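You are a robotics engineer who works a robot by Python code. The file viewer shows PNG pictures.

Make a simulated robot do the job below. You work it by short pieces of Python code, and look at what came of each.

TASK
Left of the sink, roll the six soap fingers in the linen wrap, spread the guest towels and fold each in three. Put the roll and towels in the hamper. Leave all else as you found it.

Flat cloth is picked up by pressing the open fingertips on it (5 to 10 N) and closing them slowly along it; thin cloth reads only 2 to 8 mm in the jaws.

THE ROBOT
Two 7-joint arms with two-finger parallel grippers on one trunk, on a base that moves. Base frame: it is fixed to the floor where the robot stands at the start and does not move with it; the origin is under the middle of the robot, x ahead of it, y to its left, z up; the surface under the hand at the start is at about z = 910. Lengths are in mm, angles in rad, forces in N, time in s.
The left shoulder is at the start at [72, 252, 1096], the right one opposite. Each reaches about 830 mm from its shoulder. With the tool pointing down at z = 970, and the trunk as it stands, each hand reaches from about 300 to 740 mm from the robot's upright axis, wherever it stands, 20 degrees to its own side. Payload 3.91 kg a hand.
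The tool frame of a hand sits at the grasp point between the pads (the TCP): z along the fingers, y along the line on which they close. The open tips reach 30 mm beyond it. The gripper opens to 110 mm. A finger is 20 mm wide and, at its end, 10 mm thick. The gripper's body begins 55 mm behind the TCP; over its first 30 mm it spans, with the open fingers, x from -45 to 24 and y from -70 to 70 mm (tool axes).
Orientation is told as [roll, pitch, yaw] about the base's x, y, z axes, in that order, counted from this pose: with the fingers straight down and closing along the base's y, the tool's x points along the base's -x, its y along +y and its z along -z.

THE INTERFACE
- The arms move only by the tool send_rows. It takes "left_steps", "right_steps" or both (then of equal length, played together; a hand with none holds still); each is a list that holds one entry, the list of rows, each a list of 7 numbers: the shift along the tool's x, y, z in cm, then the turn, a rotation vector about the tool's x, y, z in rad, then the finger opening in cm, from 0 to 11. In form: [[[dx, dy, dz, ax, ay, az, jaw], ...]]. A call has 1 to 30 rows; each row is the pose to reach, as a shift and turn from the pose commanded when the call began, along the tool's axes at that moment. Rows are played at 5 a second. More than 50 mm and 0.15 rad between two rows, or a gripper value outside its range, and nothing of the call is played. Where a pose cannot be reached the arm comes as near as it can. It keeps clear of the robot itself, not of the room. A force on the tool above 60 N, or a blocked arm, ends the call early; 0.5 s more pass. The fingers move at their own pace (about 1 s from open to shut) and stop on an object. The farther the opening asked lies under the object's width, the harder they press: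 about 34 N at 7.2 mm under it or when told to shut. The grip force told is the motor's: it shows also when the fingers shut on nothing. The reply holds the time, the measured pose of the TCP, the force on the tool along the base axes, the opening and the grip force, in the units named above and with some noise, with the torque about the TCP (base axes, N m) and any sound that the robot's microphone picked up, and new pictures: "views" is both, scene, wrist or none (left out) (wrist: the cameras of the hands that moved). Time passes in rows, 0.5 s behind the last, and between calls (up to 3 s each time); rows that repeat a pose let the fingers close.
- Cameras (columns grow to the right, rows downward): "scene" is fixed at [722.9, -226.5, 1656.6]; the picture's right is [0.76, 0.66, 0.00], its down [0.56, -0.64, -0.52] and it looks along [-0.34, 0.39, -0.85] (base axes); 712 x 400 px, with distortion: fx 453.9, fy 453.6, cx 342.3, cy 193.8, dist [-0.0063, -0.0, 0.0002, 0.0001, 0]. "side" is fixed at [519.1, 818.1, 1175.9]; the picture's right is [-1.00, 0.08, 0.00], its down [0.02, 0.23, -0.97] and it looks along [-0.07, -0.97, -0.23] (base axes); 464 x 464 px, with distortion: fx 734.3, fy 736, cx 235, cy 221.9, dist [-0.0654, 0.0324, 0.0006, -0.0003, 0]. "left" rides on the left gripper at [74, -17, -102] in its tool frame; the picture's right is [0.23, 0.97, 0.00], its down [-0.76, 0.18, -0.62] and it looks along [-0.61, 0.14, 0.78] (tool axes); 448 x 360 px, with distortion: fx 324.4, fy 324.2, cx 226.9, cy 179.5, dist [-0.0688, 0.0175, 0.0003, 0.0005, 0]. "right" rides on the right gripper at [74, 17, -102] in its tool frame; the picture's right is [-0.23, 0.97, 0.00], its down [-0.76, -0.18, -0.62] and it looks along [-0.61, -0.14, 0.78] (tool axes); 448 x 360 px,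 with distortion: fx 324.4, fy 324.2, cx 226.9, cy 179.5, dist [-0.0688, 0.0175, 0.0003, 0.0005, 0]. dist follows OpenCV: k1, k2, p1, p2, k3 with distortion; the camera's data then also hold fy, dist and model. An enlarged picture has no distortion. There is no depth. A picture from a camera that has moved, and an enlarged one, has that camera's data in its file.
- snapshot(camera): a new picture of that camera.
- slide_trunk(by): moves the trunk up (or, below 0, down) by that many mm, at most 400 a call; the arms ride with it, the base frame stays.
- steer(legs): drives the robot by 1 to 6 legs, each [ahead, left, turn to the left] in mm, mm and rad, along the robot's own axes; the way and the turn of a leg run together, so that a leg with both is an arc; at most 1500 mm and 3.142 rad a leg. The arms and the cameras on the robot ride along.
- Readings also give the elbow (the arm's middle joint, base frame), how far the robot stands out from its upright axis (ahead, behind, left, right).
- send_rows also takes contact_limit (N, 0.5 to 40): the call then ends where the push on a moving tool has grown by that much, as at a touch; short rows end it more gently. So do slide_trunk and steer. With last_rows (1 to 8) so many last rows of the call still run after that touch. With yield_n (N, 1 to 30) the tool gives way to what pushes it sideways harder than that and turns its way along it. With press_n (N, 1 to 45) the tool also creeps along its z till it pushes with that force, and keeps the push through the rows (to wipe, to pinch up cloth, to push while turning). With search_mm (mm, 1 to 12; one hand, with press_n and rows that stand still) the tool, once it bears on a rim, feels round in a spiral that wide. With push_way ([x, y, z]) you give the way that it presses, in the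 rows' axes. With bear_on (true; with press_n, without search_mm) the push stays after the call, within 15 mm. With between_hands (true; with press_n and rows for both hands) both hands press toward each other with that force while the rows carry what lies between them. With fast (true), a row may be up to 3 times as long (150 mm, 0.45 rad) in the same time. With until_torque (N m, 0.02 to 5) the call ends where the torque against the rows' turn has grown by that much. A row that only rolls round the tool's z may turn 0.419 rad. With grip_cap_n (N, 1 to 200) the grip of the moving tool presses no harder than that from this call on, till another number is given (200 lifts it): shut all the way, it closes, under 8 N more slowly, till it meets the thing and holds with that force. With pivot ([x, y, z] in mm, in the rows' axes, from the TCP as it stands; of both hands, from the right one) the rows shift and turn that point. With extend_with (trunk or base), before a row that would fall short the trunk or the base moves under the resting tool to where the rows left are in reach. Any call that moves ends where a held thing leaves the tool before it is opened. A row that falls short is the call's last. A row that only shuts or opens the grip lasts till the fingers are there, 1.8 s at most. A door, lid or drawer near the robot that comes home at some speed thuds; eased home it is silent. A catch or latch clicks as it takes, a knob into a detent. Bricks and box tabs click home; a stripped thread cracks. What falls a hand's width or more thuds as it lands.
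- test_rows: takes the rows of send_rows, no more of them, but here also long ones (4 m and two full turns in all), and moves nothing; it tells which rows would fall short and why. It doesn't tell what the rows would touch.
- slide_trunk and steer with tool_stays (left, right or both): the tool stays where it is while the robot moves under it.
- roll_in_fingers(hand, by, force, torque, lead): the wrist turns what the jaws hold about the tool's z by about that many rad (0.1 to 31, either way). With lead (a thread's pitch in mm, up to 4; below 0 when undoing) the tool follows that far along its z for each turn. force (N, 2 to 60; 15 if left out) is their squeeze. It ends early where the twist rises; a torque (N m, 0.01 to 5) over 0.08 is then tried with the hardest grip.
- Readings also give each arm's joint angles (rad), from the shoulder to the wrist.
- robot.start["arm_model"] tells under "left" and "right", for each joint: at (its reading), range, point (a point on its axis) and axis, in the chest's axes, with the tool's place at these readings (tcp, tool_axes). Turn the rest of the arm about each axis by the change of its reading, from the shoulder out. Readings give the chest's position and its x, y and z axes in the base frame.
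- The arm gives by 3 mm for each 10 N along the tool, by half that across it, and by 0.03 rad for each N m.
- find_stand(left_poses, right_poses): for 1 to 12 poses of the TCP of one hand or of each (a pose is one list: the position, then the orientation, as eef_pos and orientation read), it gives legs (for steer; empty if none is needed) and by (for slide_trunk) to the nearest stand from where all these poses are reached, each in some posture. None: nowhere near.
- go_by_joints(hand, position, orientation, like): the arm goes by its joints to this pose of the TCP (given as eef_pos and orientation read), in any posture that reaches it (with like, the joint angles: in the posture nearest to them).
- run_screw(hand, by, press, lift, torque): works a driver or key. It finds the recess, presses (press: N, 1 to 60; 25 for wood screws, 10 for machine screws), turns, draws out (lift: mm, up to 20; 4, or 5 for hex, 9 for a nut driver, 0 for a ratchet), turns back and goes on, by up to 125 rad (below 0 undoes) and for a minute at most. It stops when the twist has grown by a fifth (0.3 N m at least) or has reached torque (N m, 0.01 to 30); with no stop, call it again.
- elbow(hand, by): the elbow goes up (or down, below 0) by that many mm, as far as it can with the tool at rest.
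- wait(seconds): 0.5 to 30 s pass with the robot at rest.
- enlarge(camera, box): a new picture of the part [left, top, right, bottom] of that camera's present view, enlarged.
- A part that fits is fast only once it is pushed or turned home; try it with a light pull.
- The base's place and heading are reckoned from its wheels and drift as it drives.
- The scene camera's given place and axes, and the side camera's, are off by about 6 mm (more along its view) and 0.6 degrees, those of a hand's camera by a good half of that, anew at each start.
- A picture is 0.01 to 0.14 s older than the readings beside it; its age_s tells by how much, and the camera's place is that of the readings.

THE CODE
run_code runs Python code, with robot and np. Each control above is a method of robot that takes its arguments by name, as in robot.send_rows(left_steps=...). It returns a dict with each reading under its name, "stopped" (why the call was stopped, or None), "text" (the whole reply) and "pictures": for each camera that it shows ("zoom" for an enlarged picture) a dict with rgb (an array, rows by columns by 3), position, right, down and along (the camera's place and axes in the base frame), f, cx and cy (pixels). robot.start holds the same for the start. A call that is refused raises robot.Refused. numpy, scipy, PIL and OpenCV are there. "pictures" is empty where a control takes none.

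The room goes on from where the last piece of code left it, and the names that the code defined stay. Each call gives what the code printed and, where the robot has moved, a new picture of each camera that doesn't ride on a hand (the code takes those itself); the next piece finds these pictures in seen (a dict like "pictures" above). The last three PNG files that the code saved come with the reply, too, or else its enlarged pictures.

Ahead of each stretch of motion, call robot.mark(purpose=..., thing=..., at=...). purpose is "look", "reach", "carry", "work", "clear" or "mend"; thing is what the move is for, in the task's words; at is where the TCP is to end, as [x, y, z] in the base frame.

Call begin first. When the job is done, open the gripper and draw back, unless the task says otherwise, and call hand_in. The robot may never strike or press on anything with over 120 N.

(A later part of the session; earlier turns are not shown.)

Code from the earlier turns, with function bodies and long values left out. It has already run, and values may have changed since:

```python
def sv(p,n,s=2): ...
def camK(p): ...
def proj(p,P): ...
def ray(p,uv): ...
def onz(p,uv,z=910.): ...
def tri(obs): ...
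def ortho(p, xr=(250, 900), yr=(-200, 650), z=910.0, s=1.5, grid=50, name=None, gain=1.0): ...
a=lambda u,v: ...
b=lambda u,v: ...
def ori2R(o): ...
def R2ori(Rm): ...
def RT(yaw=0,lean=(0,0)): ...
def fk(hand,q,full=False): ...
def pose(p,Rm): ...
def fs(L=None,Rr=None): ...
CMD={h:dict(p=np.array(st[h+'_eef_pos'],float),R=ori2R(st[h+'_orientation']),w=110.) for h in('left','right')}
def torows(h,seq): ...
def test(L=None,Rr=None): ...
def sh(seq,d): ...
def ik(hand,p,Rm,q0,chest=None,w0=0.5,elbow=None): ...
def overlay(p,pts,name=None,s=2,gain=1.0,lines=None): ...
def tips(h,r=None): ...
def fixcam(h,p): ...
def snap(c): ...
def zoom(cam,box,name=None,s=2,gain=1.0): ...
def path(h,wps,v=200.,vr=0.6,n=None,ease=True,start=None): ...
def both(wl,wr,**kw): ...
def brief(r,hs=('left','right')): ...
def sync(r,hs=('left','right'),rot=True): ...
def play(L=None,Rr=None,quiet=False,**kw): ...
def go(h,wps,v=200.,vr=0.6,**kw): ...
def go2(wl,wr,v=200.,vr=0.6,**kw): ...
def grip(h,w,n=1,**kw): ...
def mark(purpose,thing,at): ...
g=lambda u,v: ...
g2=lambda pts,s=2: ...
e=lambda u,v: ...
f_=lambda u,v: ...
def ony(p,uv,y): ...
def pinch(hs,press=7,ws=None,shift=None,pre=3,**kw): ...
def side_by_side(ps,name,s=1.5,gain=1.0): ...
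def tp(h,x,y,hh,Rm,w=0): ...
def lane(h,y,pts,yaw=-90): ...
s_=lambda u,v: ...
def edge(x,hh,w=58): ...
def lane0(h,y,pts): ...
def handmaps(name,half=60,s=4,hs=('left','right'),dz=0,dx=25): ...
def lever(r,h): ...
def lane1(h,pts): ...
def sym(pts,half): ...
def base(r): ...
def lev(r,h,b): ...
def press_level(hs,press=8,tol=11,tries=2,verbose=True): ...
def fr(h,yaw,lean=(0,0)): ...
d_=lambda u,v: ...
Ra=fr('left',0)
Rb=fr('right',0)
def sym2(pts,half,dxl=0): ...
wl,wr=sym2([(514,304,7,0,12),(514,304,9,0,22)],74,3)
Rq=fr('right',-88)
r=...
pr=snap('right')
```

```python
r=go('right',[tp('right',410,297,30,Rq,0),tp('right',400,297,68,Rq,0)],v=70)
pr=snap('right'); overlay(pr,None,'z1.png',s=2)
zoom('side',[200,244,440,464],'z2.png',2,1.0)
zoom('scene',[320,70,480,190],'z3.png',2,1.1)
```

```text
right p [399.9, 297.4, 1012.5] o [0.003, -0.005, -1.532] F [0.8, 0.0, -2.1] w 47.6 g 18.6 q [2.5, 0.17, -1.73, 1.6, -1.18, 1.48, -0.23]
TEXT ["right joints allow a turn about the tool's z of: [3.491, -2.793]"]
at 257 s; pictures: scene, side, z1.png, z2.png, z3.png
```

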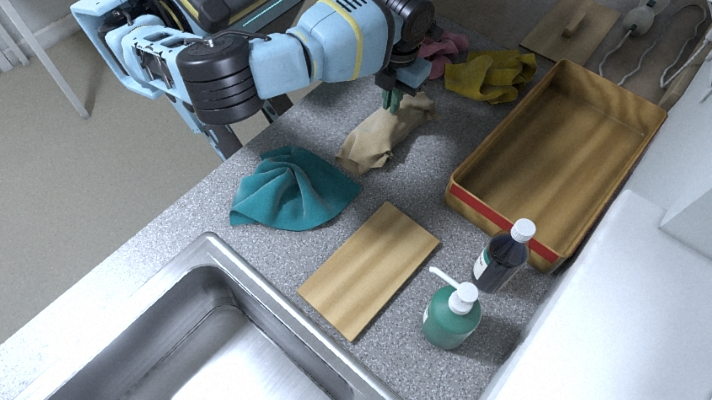

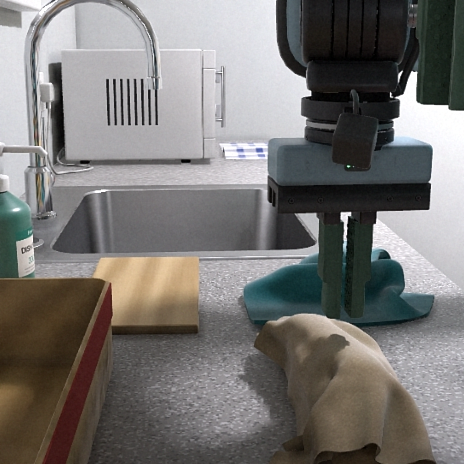

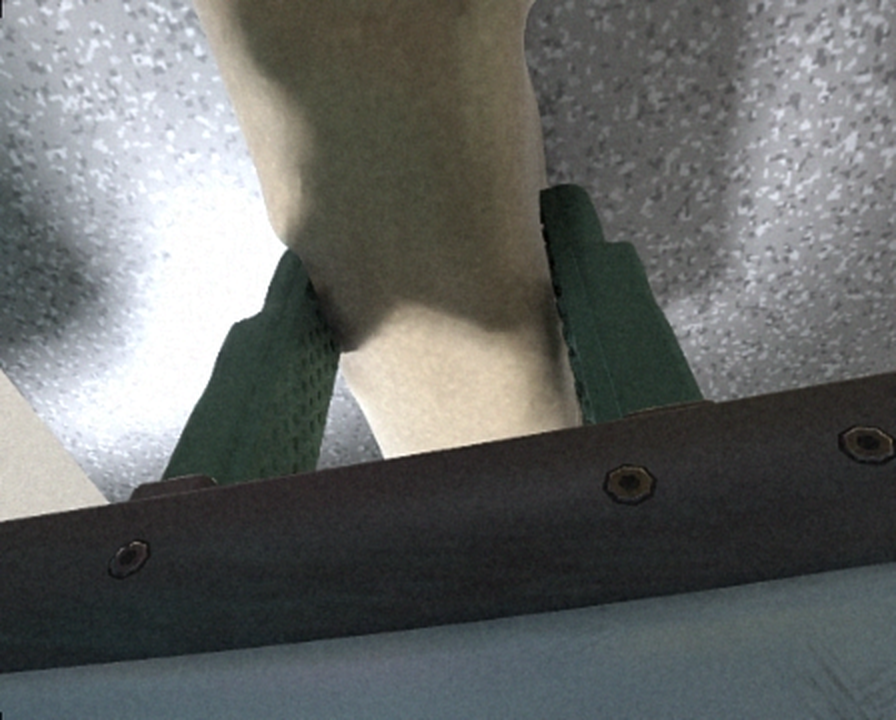

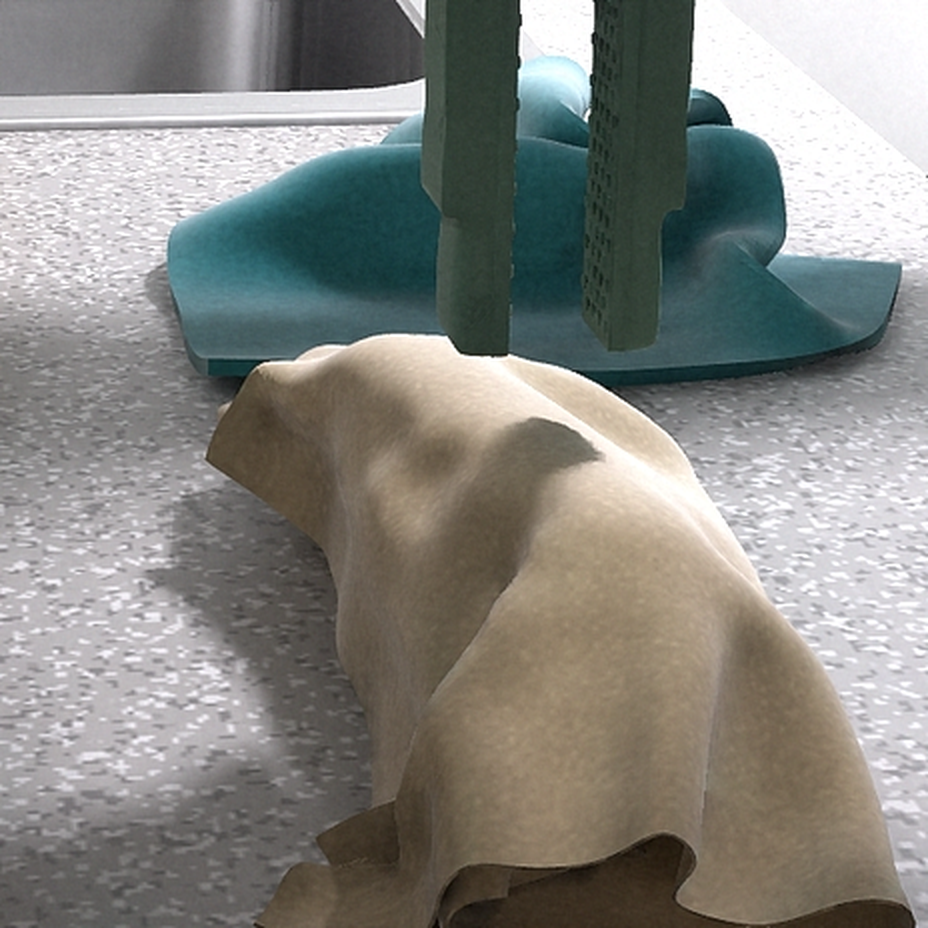

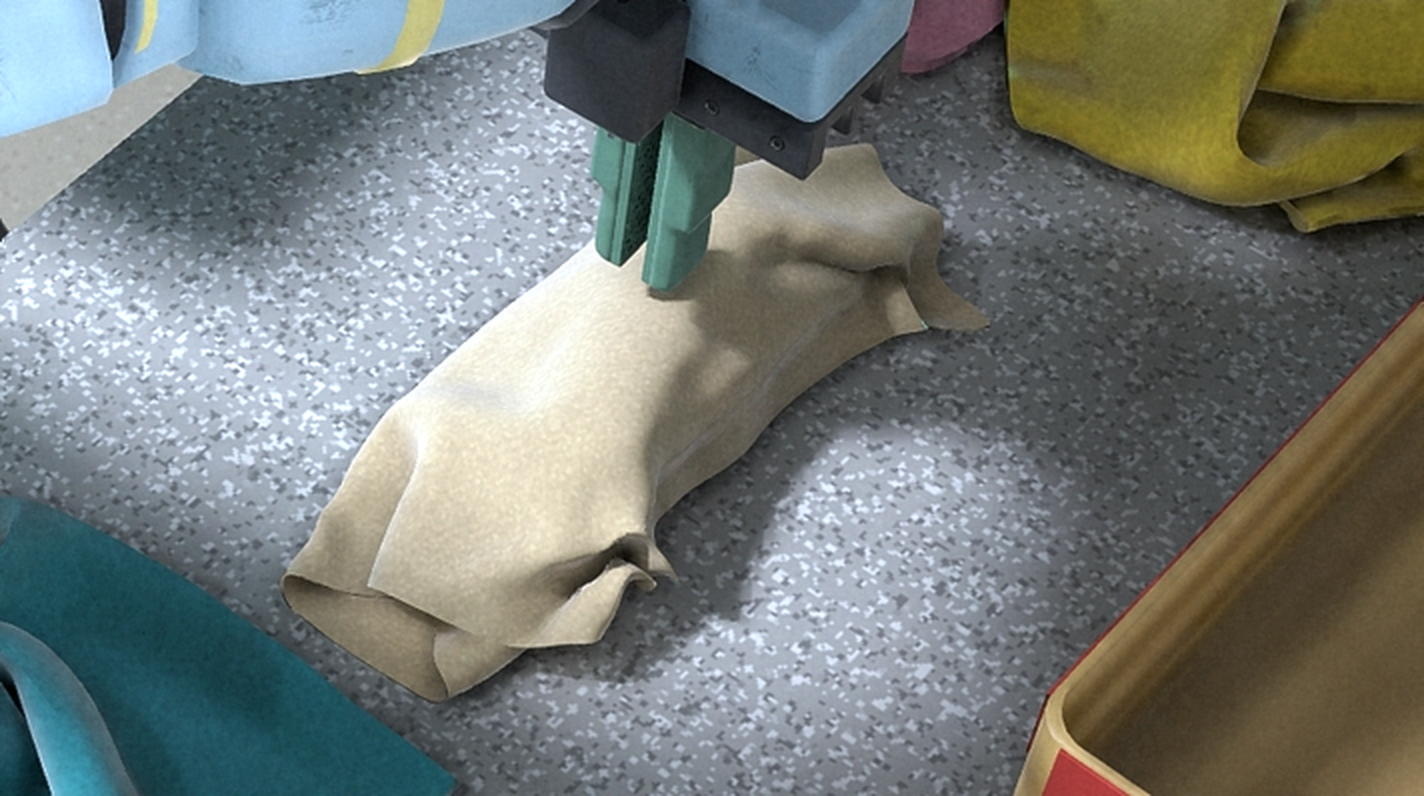

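```python
print(r['text'])
pr=snap('right'); pl=snap('left'); side_by_side([pl,pr],'z1.png',s=1.7)
Zs=zoom('scene',[325,125,405,185],'z3.png',2,1.3)
Zs=zoom('scene',[320,70,480,190]); ortho(Zs,xr=(320,520),yr=(140,460),s=3.5,z=912,grid=20,name='o0.png',gain=1.0)
```

```text
time: 255.3
left_eef_pos: [400.2, 508.8, 1180.2]
left_orientation: [0.019, -0.003, -0.004]
left_force: [0.0, -0.2, -0.7]
left_torque: [0.04, -0.01, 0.03]
left_width: 30.2
left_grip_force: 0.1
left_joint angles: [2.651, 0.717, -1.489, 1.634, 2.032, -1.984, 1.025]
left_elbow: [234.1, 730.0, 1237.7]
right_eef_pos: [399.9, 297.4, 1012.5]
right_orientation: [0.003, -0.005, -1.532]
right_force: [0.8, 0.0, -2.1]
right_torque: [0.0, 0.1, -0.01]
right_width: 47.6
right_grip_force: 18.6
right_joint angles: [2.499, 0.171, -1.733, 1.6, -1.18, 1.48, -0.23]
right_elbow: [313.0, 2.0, 1220.1]
right joints allow a turn about the tool's z of: [3.491, -2.793]
trunk travel left (down, up): [-359.0, 156.0]
robot x, y, heading: [-67.1, 282.4, -0.004]
stands out: [520.0, 300.0, 520.0, 340.0]
chest position: [-12.0, 282.0, 1104.4]
chest axes: [[0.8644, -0.0007, -0.5027], [0.0008, 1.0, 0.0], [0.5027, -0.0004, 0.8644]]
at 257 s; pictures: z1.png, z3.png, o0.png
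```

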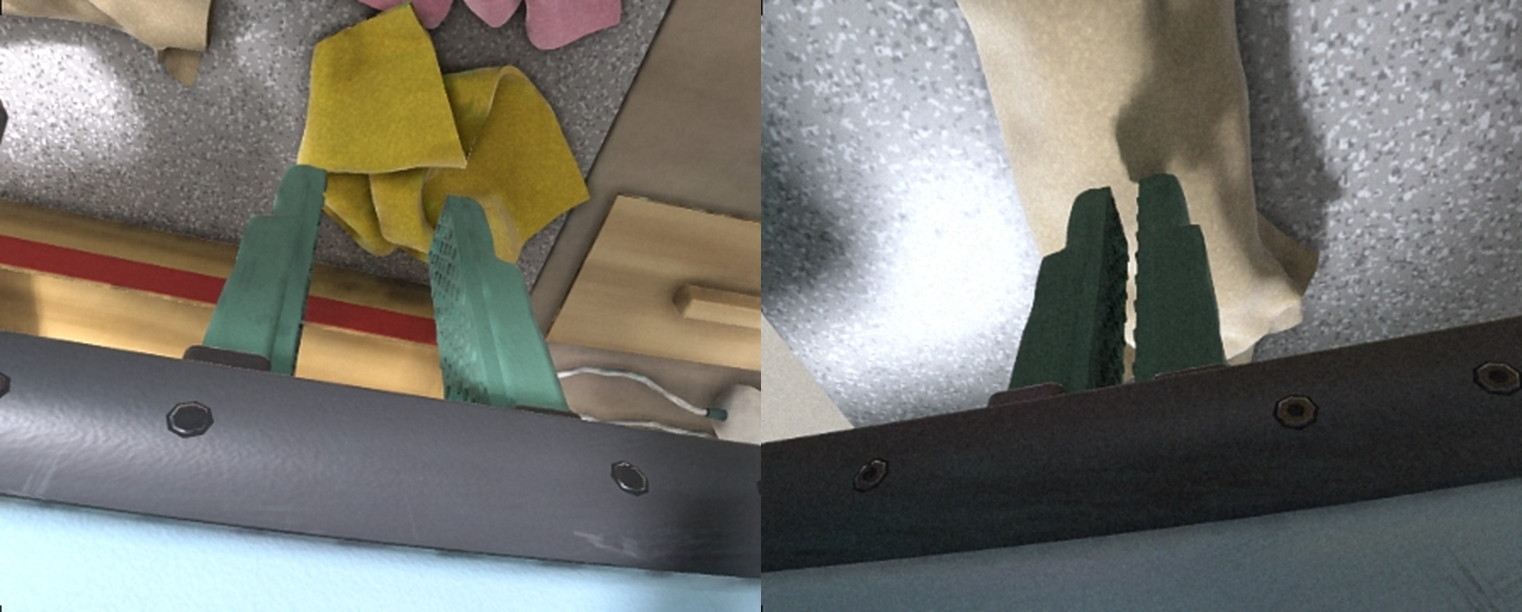

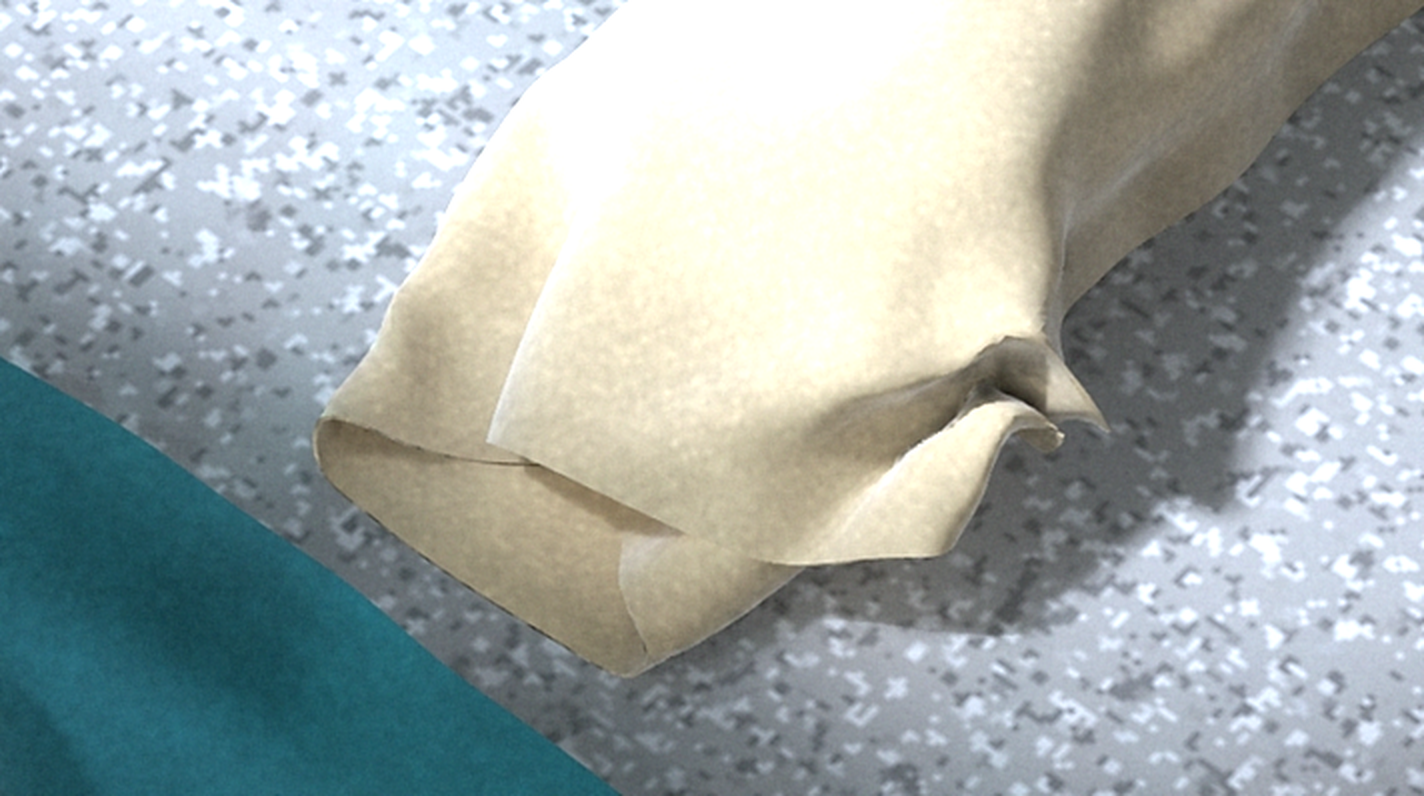

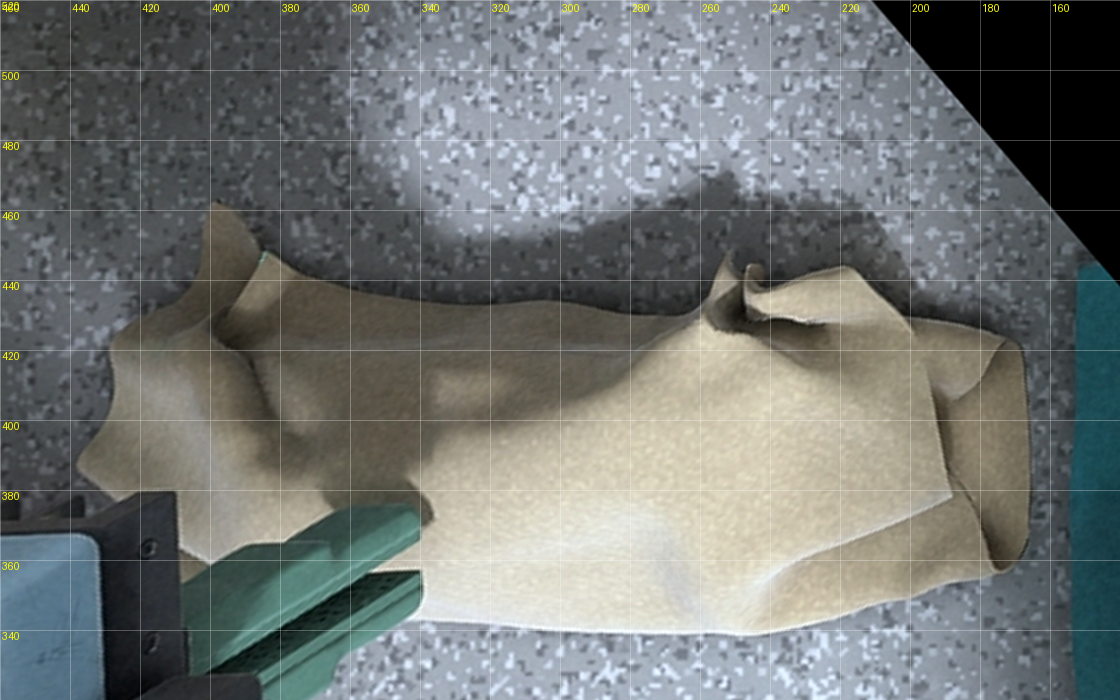

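```python
mark('mend','linen wrap',(455,310,1000))
Sprev=Zs
r=go2([tp('left',440,440,140,fr('left',0),30),tp('left',455,395,60,fr('left',0),34)],[tp('right',420,270,90,fr('right',-60),20),tp('right',458,230,70,fr('right',0),34)],v=140,vr=0.7,grip_cap_n=200)
hp=handmaps('o0.png',s=5,dx=0,dz=10)
side_by_side([hp['left'],hp['right']],'z1.png',s=1.7)
Zd=zoom('side',[200,244,440,464],'z2.png',2,1.0)
```

```text
left p [454.4, 393.3, 1000.7] o [0.021, -0.005, -0.006] F [0.2, -0.2, -0.3] w 33.3 g 0.0 q [2.36, 0.48, -1.64, 1.64, 1.79, -1.62, 1.16]
right p [457.5, 230.2, 1014.0] o [-0.005, -0.001, 0.0] F [0.3, 0.1, -0.5] w 34.6 g 0.0 q [2.35, 0.31, -1.6, 1.51, -1.33, 1.64, -1.94]
TEXT ["left joints allow a turn about the tool's z of: [4.189, -1.92]", "right joints allow a turn about the tool's z of: [5.411, -1.047]"]
at 260 s; pictures: scene, side, o0.png, z1.png, z2.png
```

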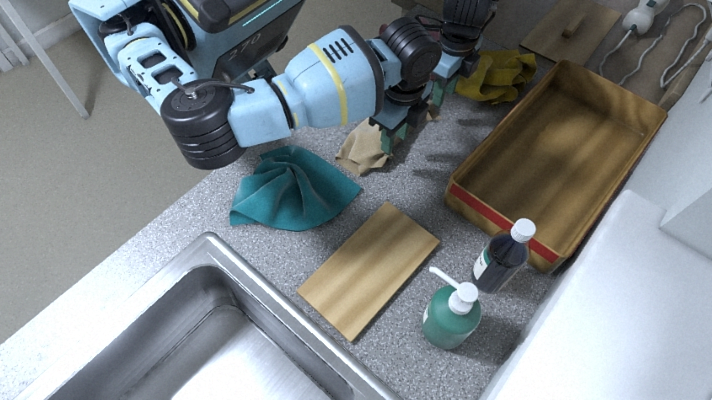

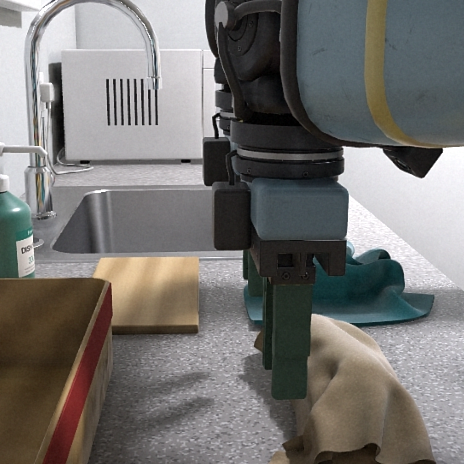

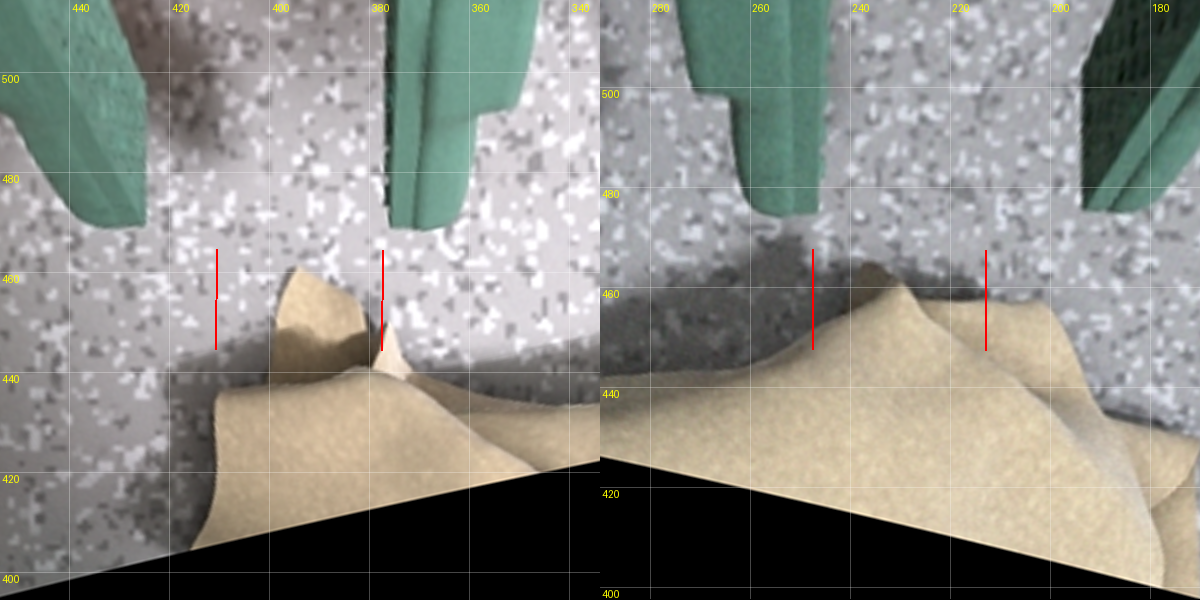

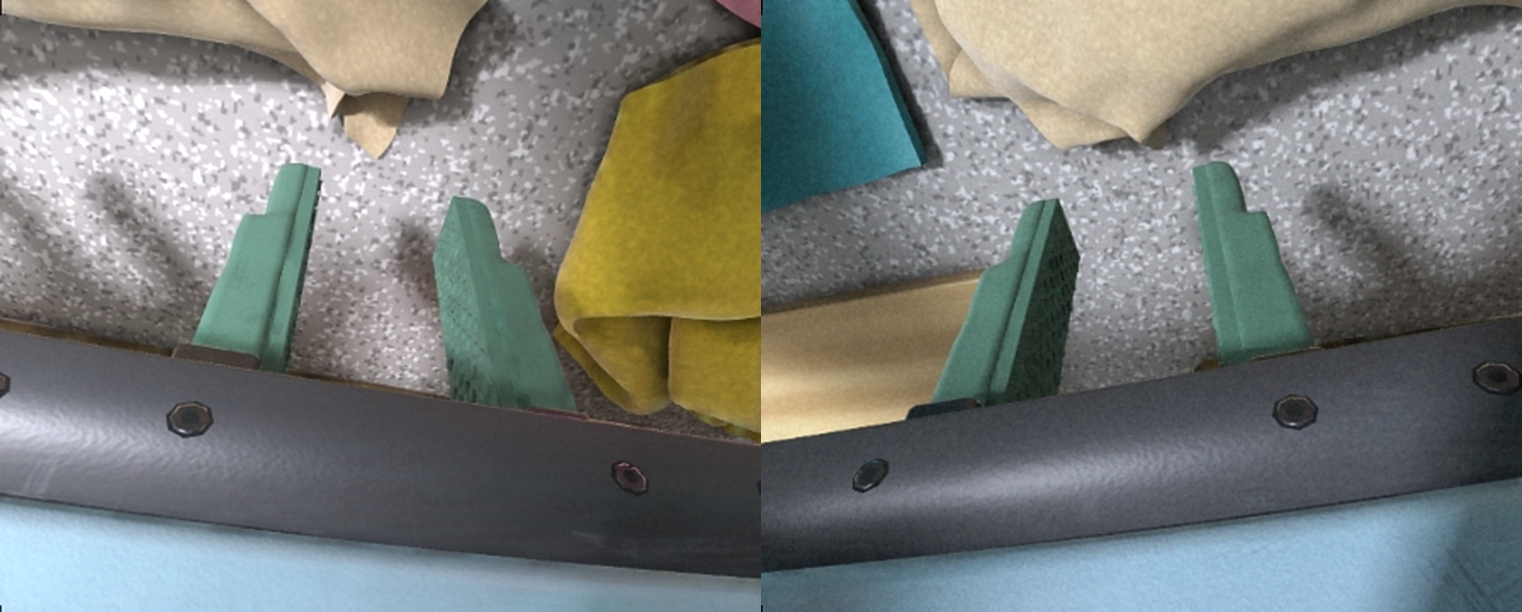

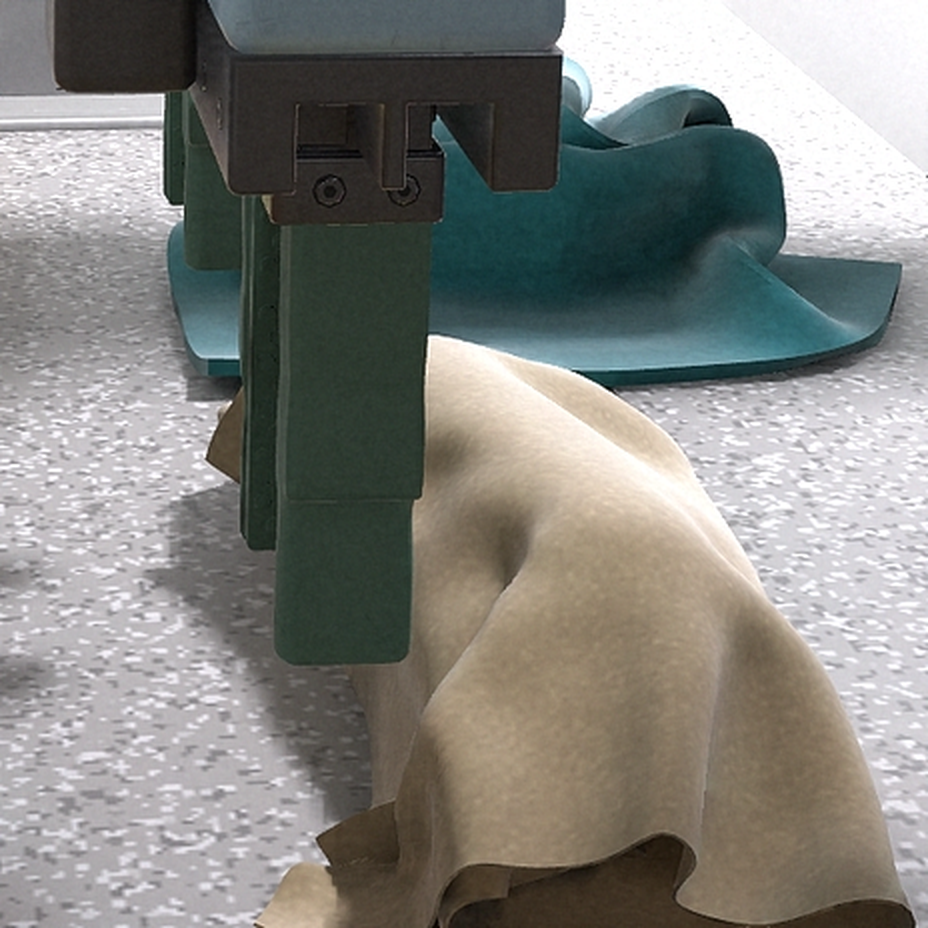

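```python
def px(p,u,v,s=2,du=0): return (p,((u-du+.5)/s-.5,(v+.5)/s-.5))
H=hp['right']
print('apex',tri([px(H,1143,143,1.7,761),px(Sprev,640,533),px(Zd,262,365)]))
print('lower tip',tri([px(H,1160,149,1.7,761),px(Sprev,677,578),px(Zd,207,457)]))
print('corner',tri([px(H,1060,149,1.7,761),px(Sprev,598,641)]))
print('inner fold end',tri([px(H,950,95,1.7,761),px(Sprev,440,700)]))
H=hp['left']
print('left tip',tri([px(H,377,159,1.7),px(Sprev,990,325)])); print('left ridge',tri([px(H,334,118,1.7),px(Sprev,925,330)]))
```

```text
apex (array([447.16, 233.25, 952.33]), [3.1764167686139926, 2.618801119250672, 1.439830867202898])
lower tip (array([458.81, 237.85, 933.56]), [2.463923259050085, 2.7246583028122044, 2.0430033336854967])
corner (array([452.88, 203.84, 935.49]), [0.19517030714552577, 0.19517030714550077])
inner fold end (array([427.68, 166.91, 920.93]), [2.5164492353069368, 2.516449235306863])
left tip (array([463.81, 395.48, 915.29]), [0.4323743616140715, 0.4323743616140208])
left ridge (array([450.67, 377.62, 918.71]), [0.0651292744954492, 0.06512927449525162])
at 260 s; pictures: none, as the robot has not moved
```

```python
go2([tp('left',453,388,20,Ra,36),tp('left',453,388,0.3,Ra,36)],[tp('right',454,224,35,Rb,52),tp('right',454,224,14,Rb,52)],v=70,quiet=True)
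L_=[tp('left',453,388-4*i/6,-0.6,Ra,36*(1-i/6)) for i in range(1,7)]; R_=[tp('right',454,224+4*i/6,14,Rb,52*(1-i/6)) for i in range(1,7)]
r=play(L_+[L_[-1]]*2,R_+[R_[-1]]*2,grip_cap_n=15)
pl=snap('left'); pr=snap('right'); side_by_side([pl,pr],'z1.png',s=1.7)
```

```text
left p [452.6, 382.2, 940.3] o [0.021, -0.005, -0.006] F [0.3, -0.4, -0.1] w 2.1 g 19.5 q [2.27, 0.46, -1.7, 1.67, 1.71, -1.52, 1.2]
right p [453.4, 228.5, 958.3] o [-0.007, -0.003, 0.002] F [0.2, 0.0, -0.5] w 3.0 g 14.5 q [2.28, 0.33, -1.66, 1.58, -1.4, 1.55, -1.91]
TEXT ["left joints allow a turn about the tool's z of: [4.189, -1.745]", "right joints allow a turn about the tool's z of: [5.236, -1.047]"]
at 271 s; pictures: scene, side, z1.png
```

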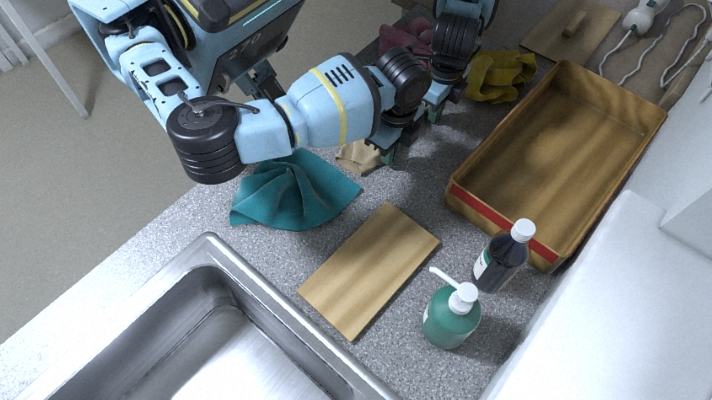

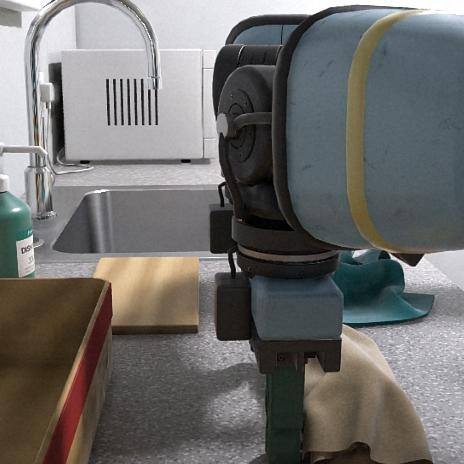

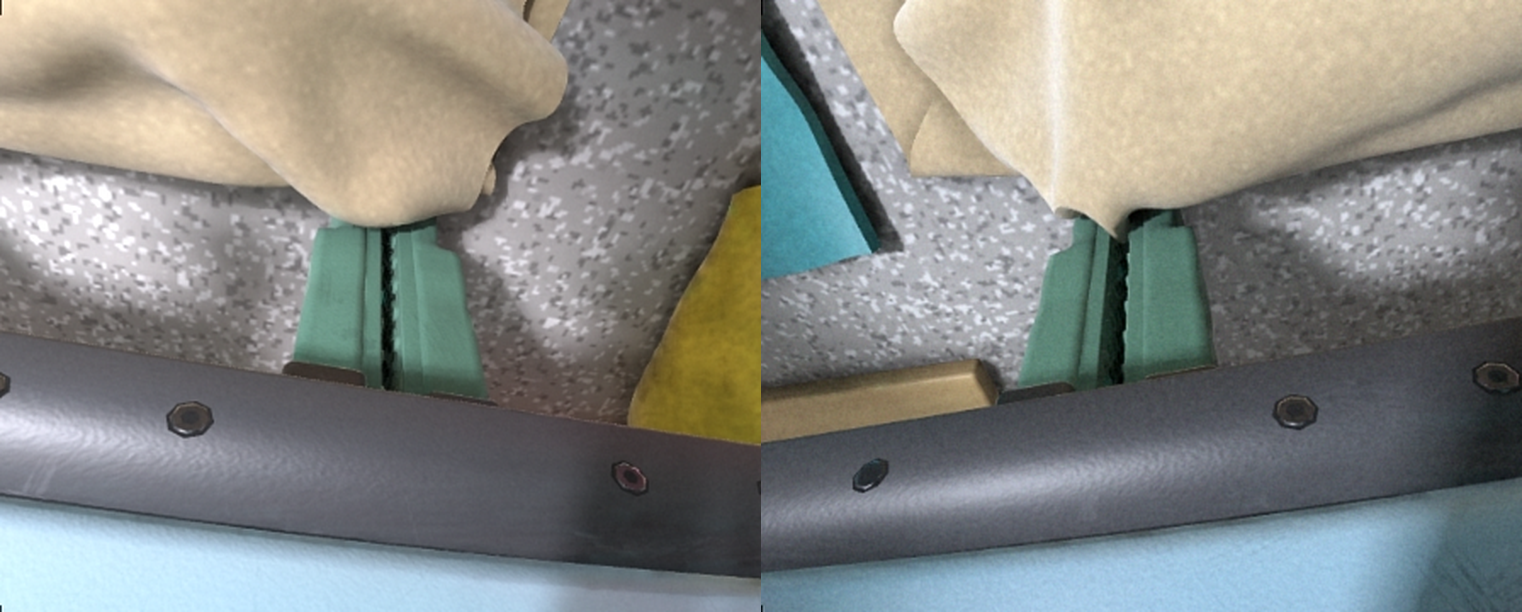

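```python
a=zoom('side',[200,244,440,464],'a.png',s=1.5)
b=zoom('scene',[320,70,480,190],'b.png',s=1.5)
side_by_side([snap('left'),snap('right')],'c.png',s=1.6)
```

```text
at 271 s; pictures: a.png, b.png, c.png
```

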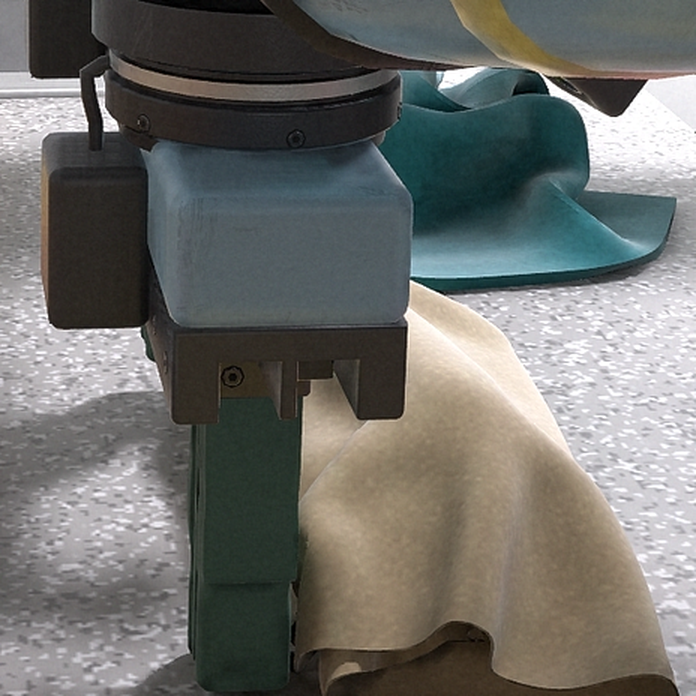

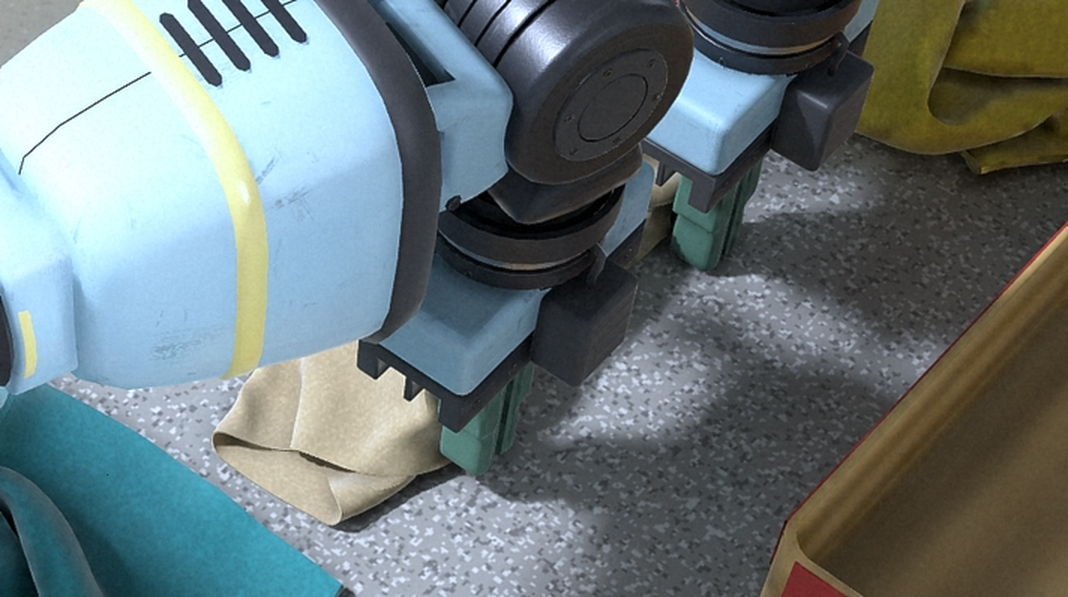

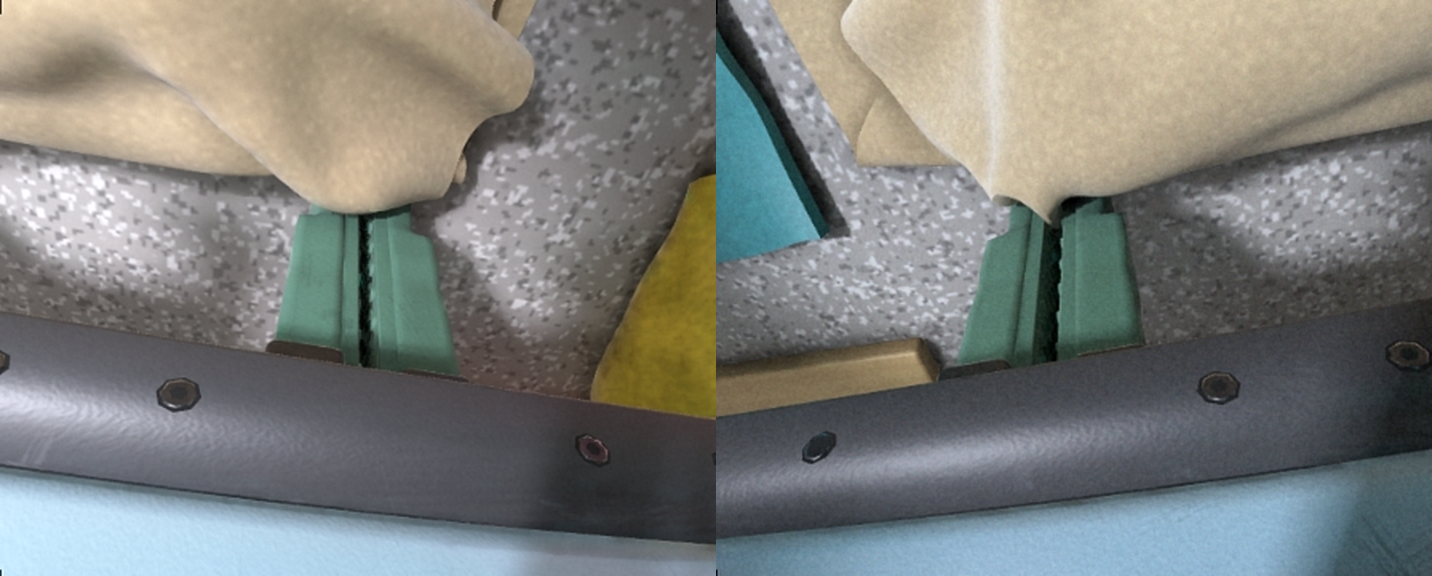

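```python
mark('mend','linen wrap',(350,305,1045))
Ra=fr('left',0); Rb=fr('right',0)
wl=[tp('left',450,384,35,Ra),tp('left',420,386,80,Ra),tp('left',350,388,105,Ra)]
wr=[tp('right',451,227,40,Rb),tp('right',420,226,80,Rb),tp('right',350,226,105,Rb)]
r=go2(wl,wr,v=70)
a=zoom('side',[200,244,440,464],'a.png',s=1.5)
b=zoom('scene',[300,60,480,190],'b.png',s=1.5)
side_by_side([snap('left'),snap('right')],'c.png',s=1.6)
```

```text
left p [349.8, 387.3, 1045.1] o [0.016, -0.002, -0.003] F [0.3, -0.3, -1.0] w 2.1 g 19.2 q [2.48, 0.56, -1.56, 1.98, 1.95, -1.65, 1.44]
right p [349.7, 226.2, 1048.8] o [-0.01, 0.0, 0.002] F [0.6, 0.1, -0.8] w 3.0 g 15.0 q [2.46, 0.41, -1.53, 1.89, -1.2, 1.65, -1.64]
TEXT ["left joints allow a turn about the tool's z of: [4.538, -1.745]", "right joints allow a turn about the tool's z of: [4.887, -1.396]"]
at 274 s; pictures: scene, side, a.png, b.png, c.png
```

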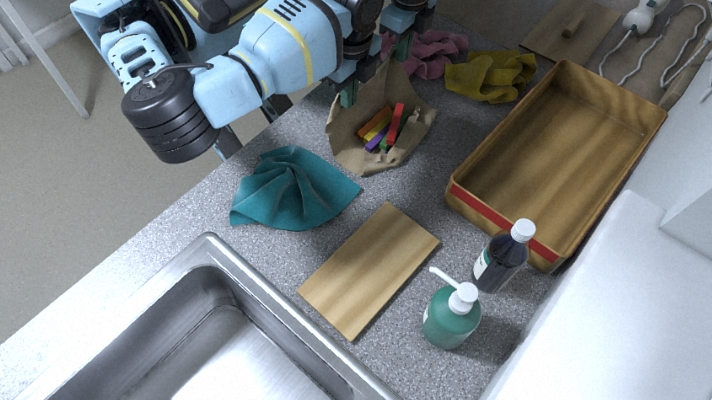

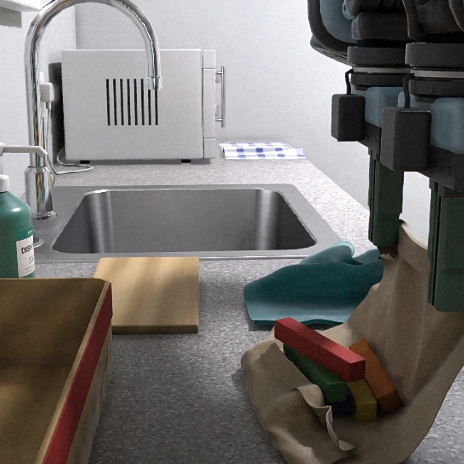

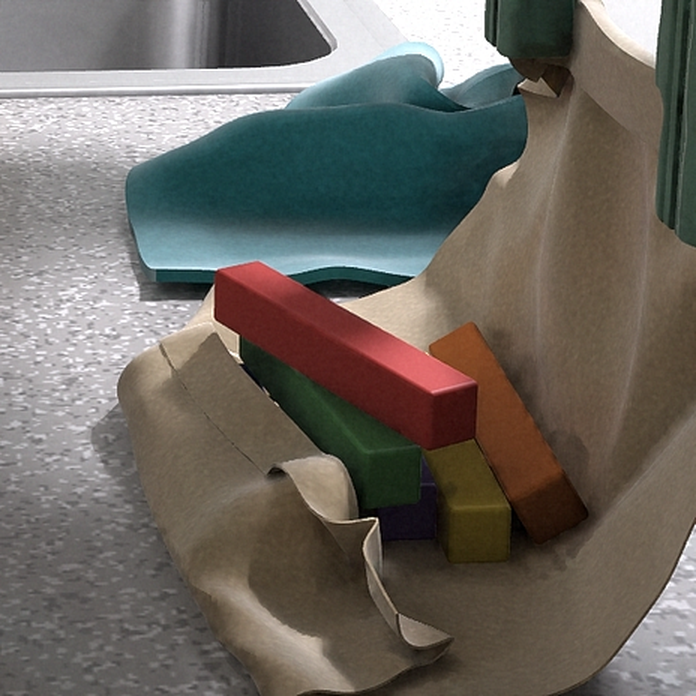

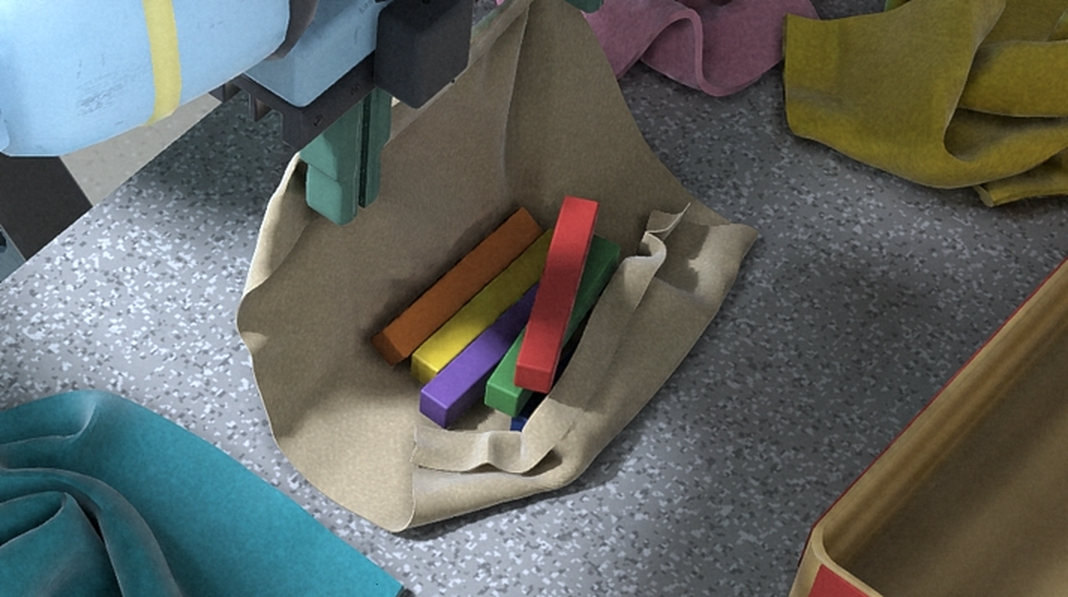

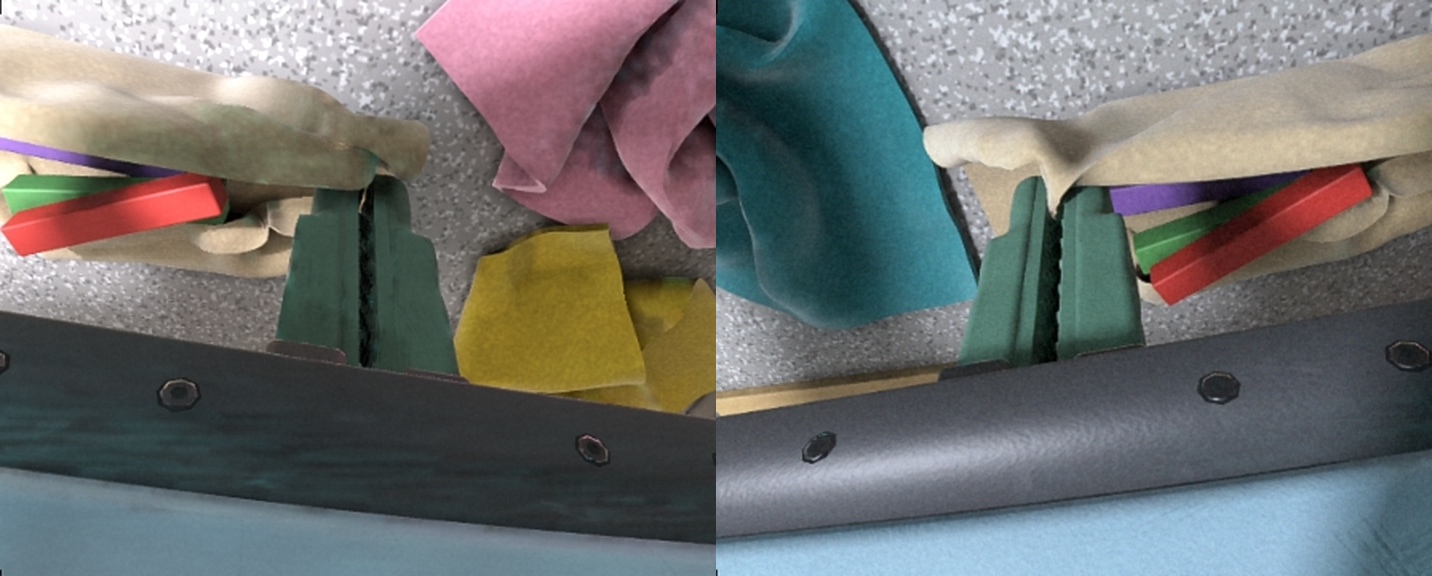

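```python
mark('mend','linen wrap',(262,306,948))
wl=[tp('left',305,389,85,Ra),tp('left',270,390,42,Ra),tp('left',256,390,7,Ra)]
wr=[tp('right',305,225,85,Rb),tp('right',270,224,42,Rb),tp('right',256,224,7,Rb)]
r=go2(wl,wr,v=90)
r=play([(CMD['left']['p'],Ra,24)]*2,[(CMD['right']['p'],Rb,24)]*2,quiet=True)
mark('clear','linen wrap',(262,306,1010))
r=go2([tp('left',250,392,30,Ra,26),tp('left',270,405,85,Ra,30)],[tp('right',250,222,30,Rb,26),tp('right',270,215,85,Rb,30)],v=130)
a=zoom('side',[200,244,440,464],'a.png',s=1.5)
b=zoom('scene',[320,70,460,190],'b.png',s=1.5)
side_by_side([snap('left'),snap('right')],'c.png',s=1.6)
```

```text
left p [256.2, 388.8, 947.5] o [0.021, -0.002, -0.005] F [0.3, -1.5, -0.2] w 2.1 g 19.4 q [2.37, 0.57, -1.67, 2.38, 1.77, -1.46, 1.78]
right p [255.1, 224.3, 951.4] o [-0.01, 0.0, 0.002] F [0.6, 1.5, -0.4] w 3.0 g 15.2 q [2.36, 0.41, -1.64, 2.28, -1.36, 1.45, -1.29]
TEXT ["left joints allow a turn about the tool's z of: [4.712, -1.222]", "right joints allow a turn about the tool's z of: [4.538, -1.745]"]
left p [269.5, 404.8, 1025.2] o [0.021, -0.002, -0.003] F [-0.1, -0.3, -0.5] w 30.1 g 0.1 q [2.48, 0.64, -1.53, 2.29, 1.98, -1.59, 1.65]
right p [269.7, 215.7, 1029.9] o [-0.007, 0.0, 0.002] F [0.2, 0.2, -0.6] w 30.0 g 0.1 q [2.47, 0.46, -1.5, 2.19, -1.16, 1.57, -1.4]
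TEXT ["left joints allow a turn about the tool's z of: [4.712, -1.571]", "right joints allow a turn about the tool's z of: [4.538, -1.745]"]
at 279 s; pictures: scene, side, a.png, b.png, c.png
```

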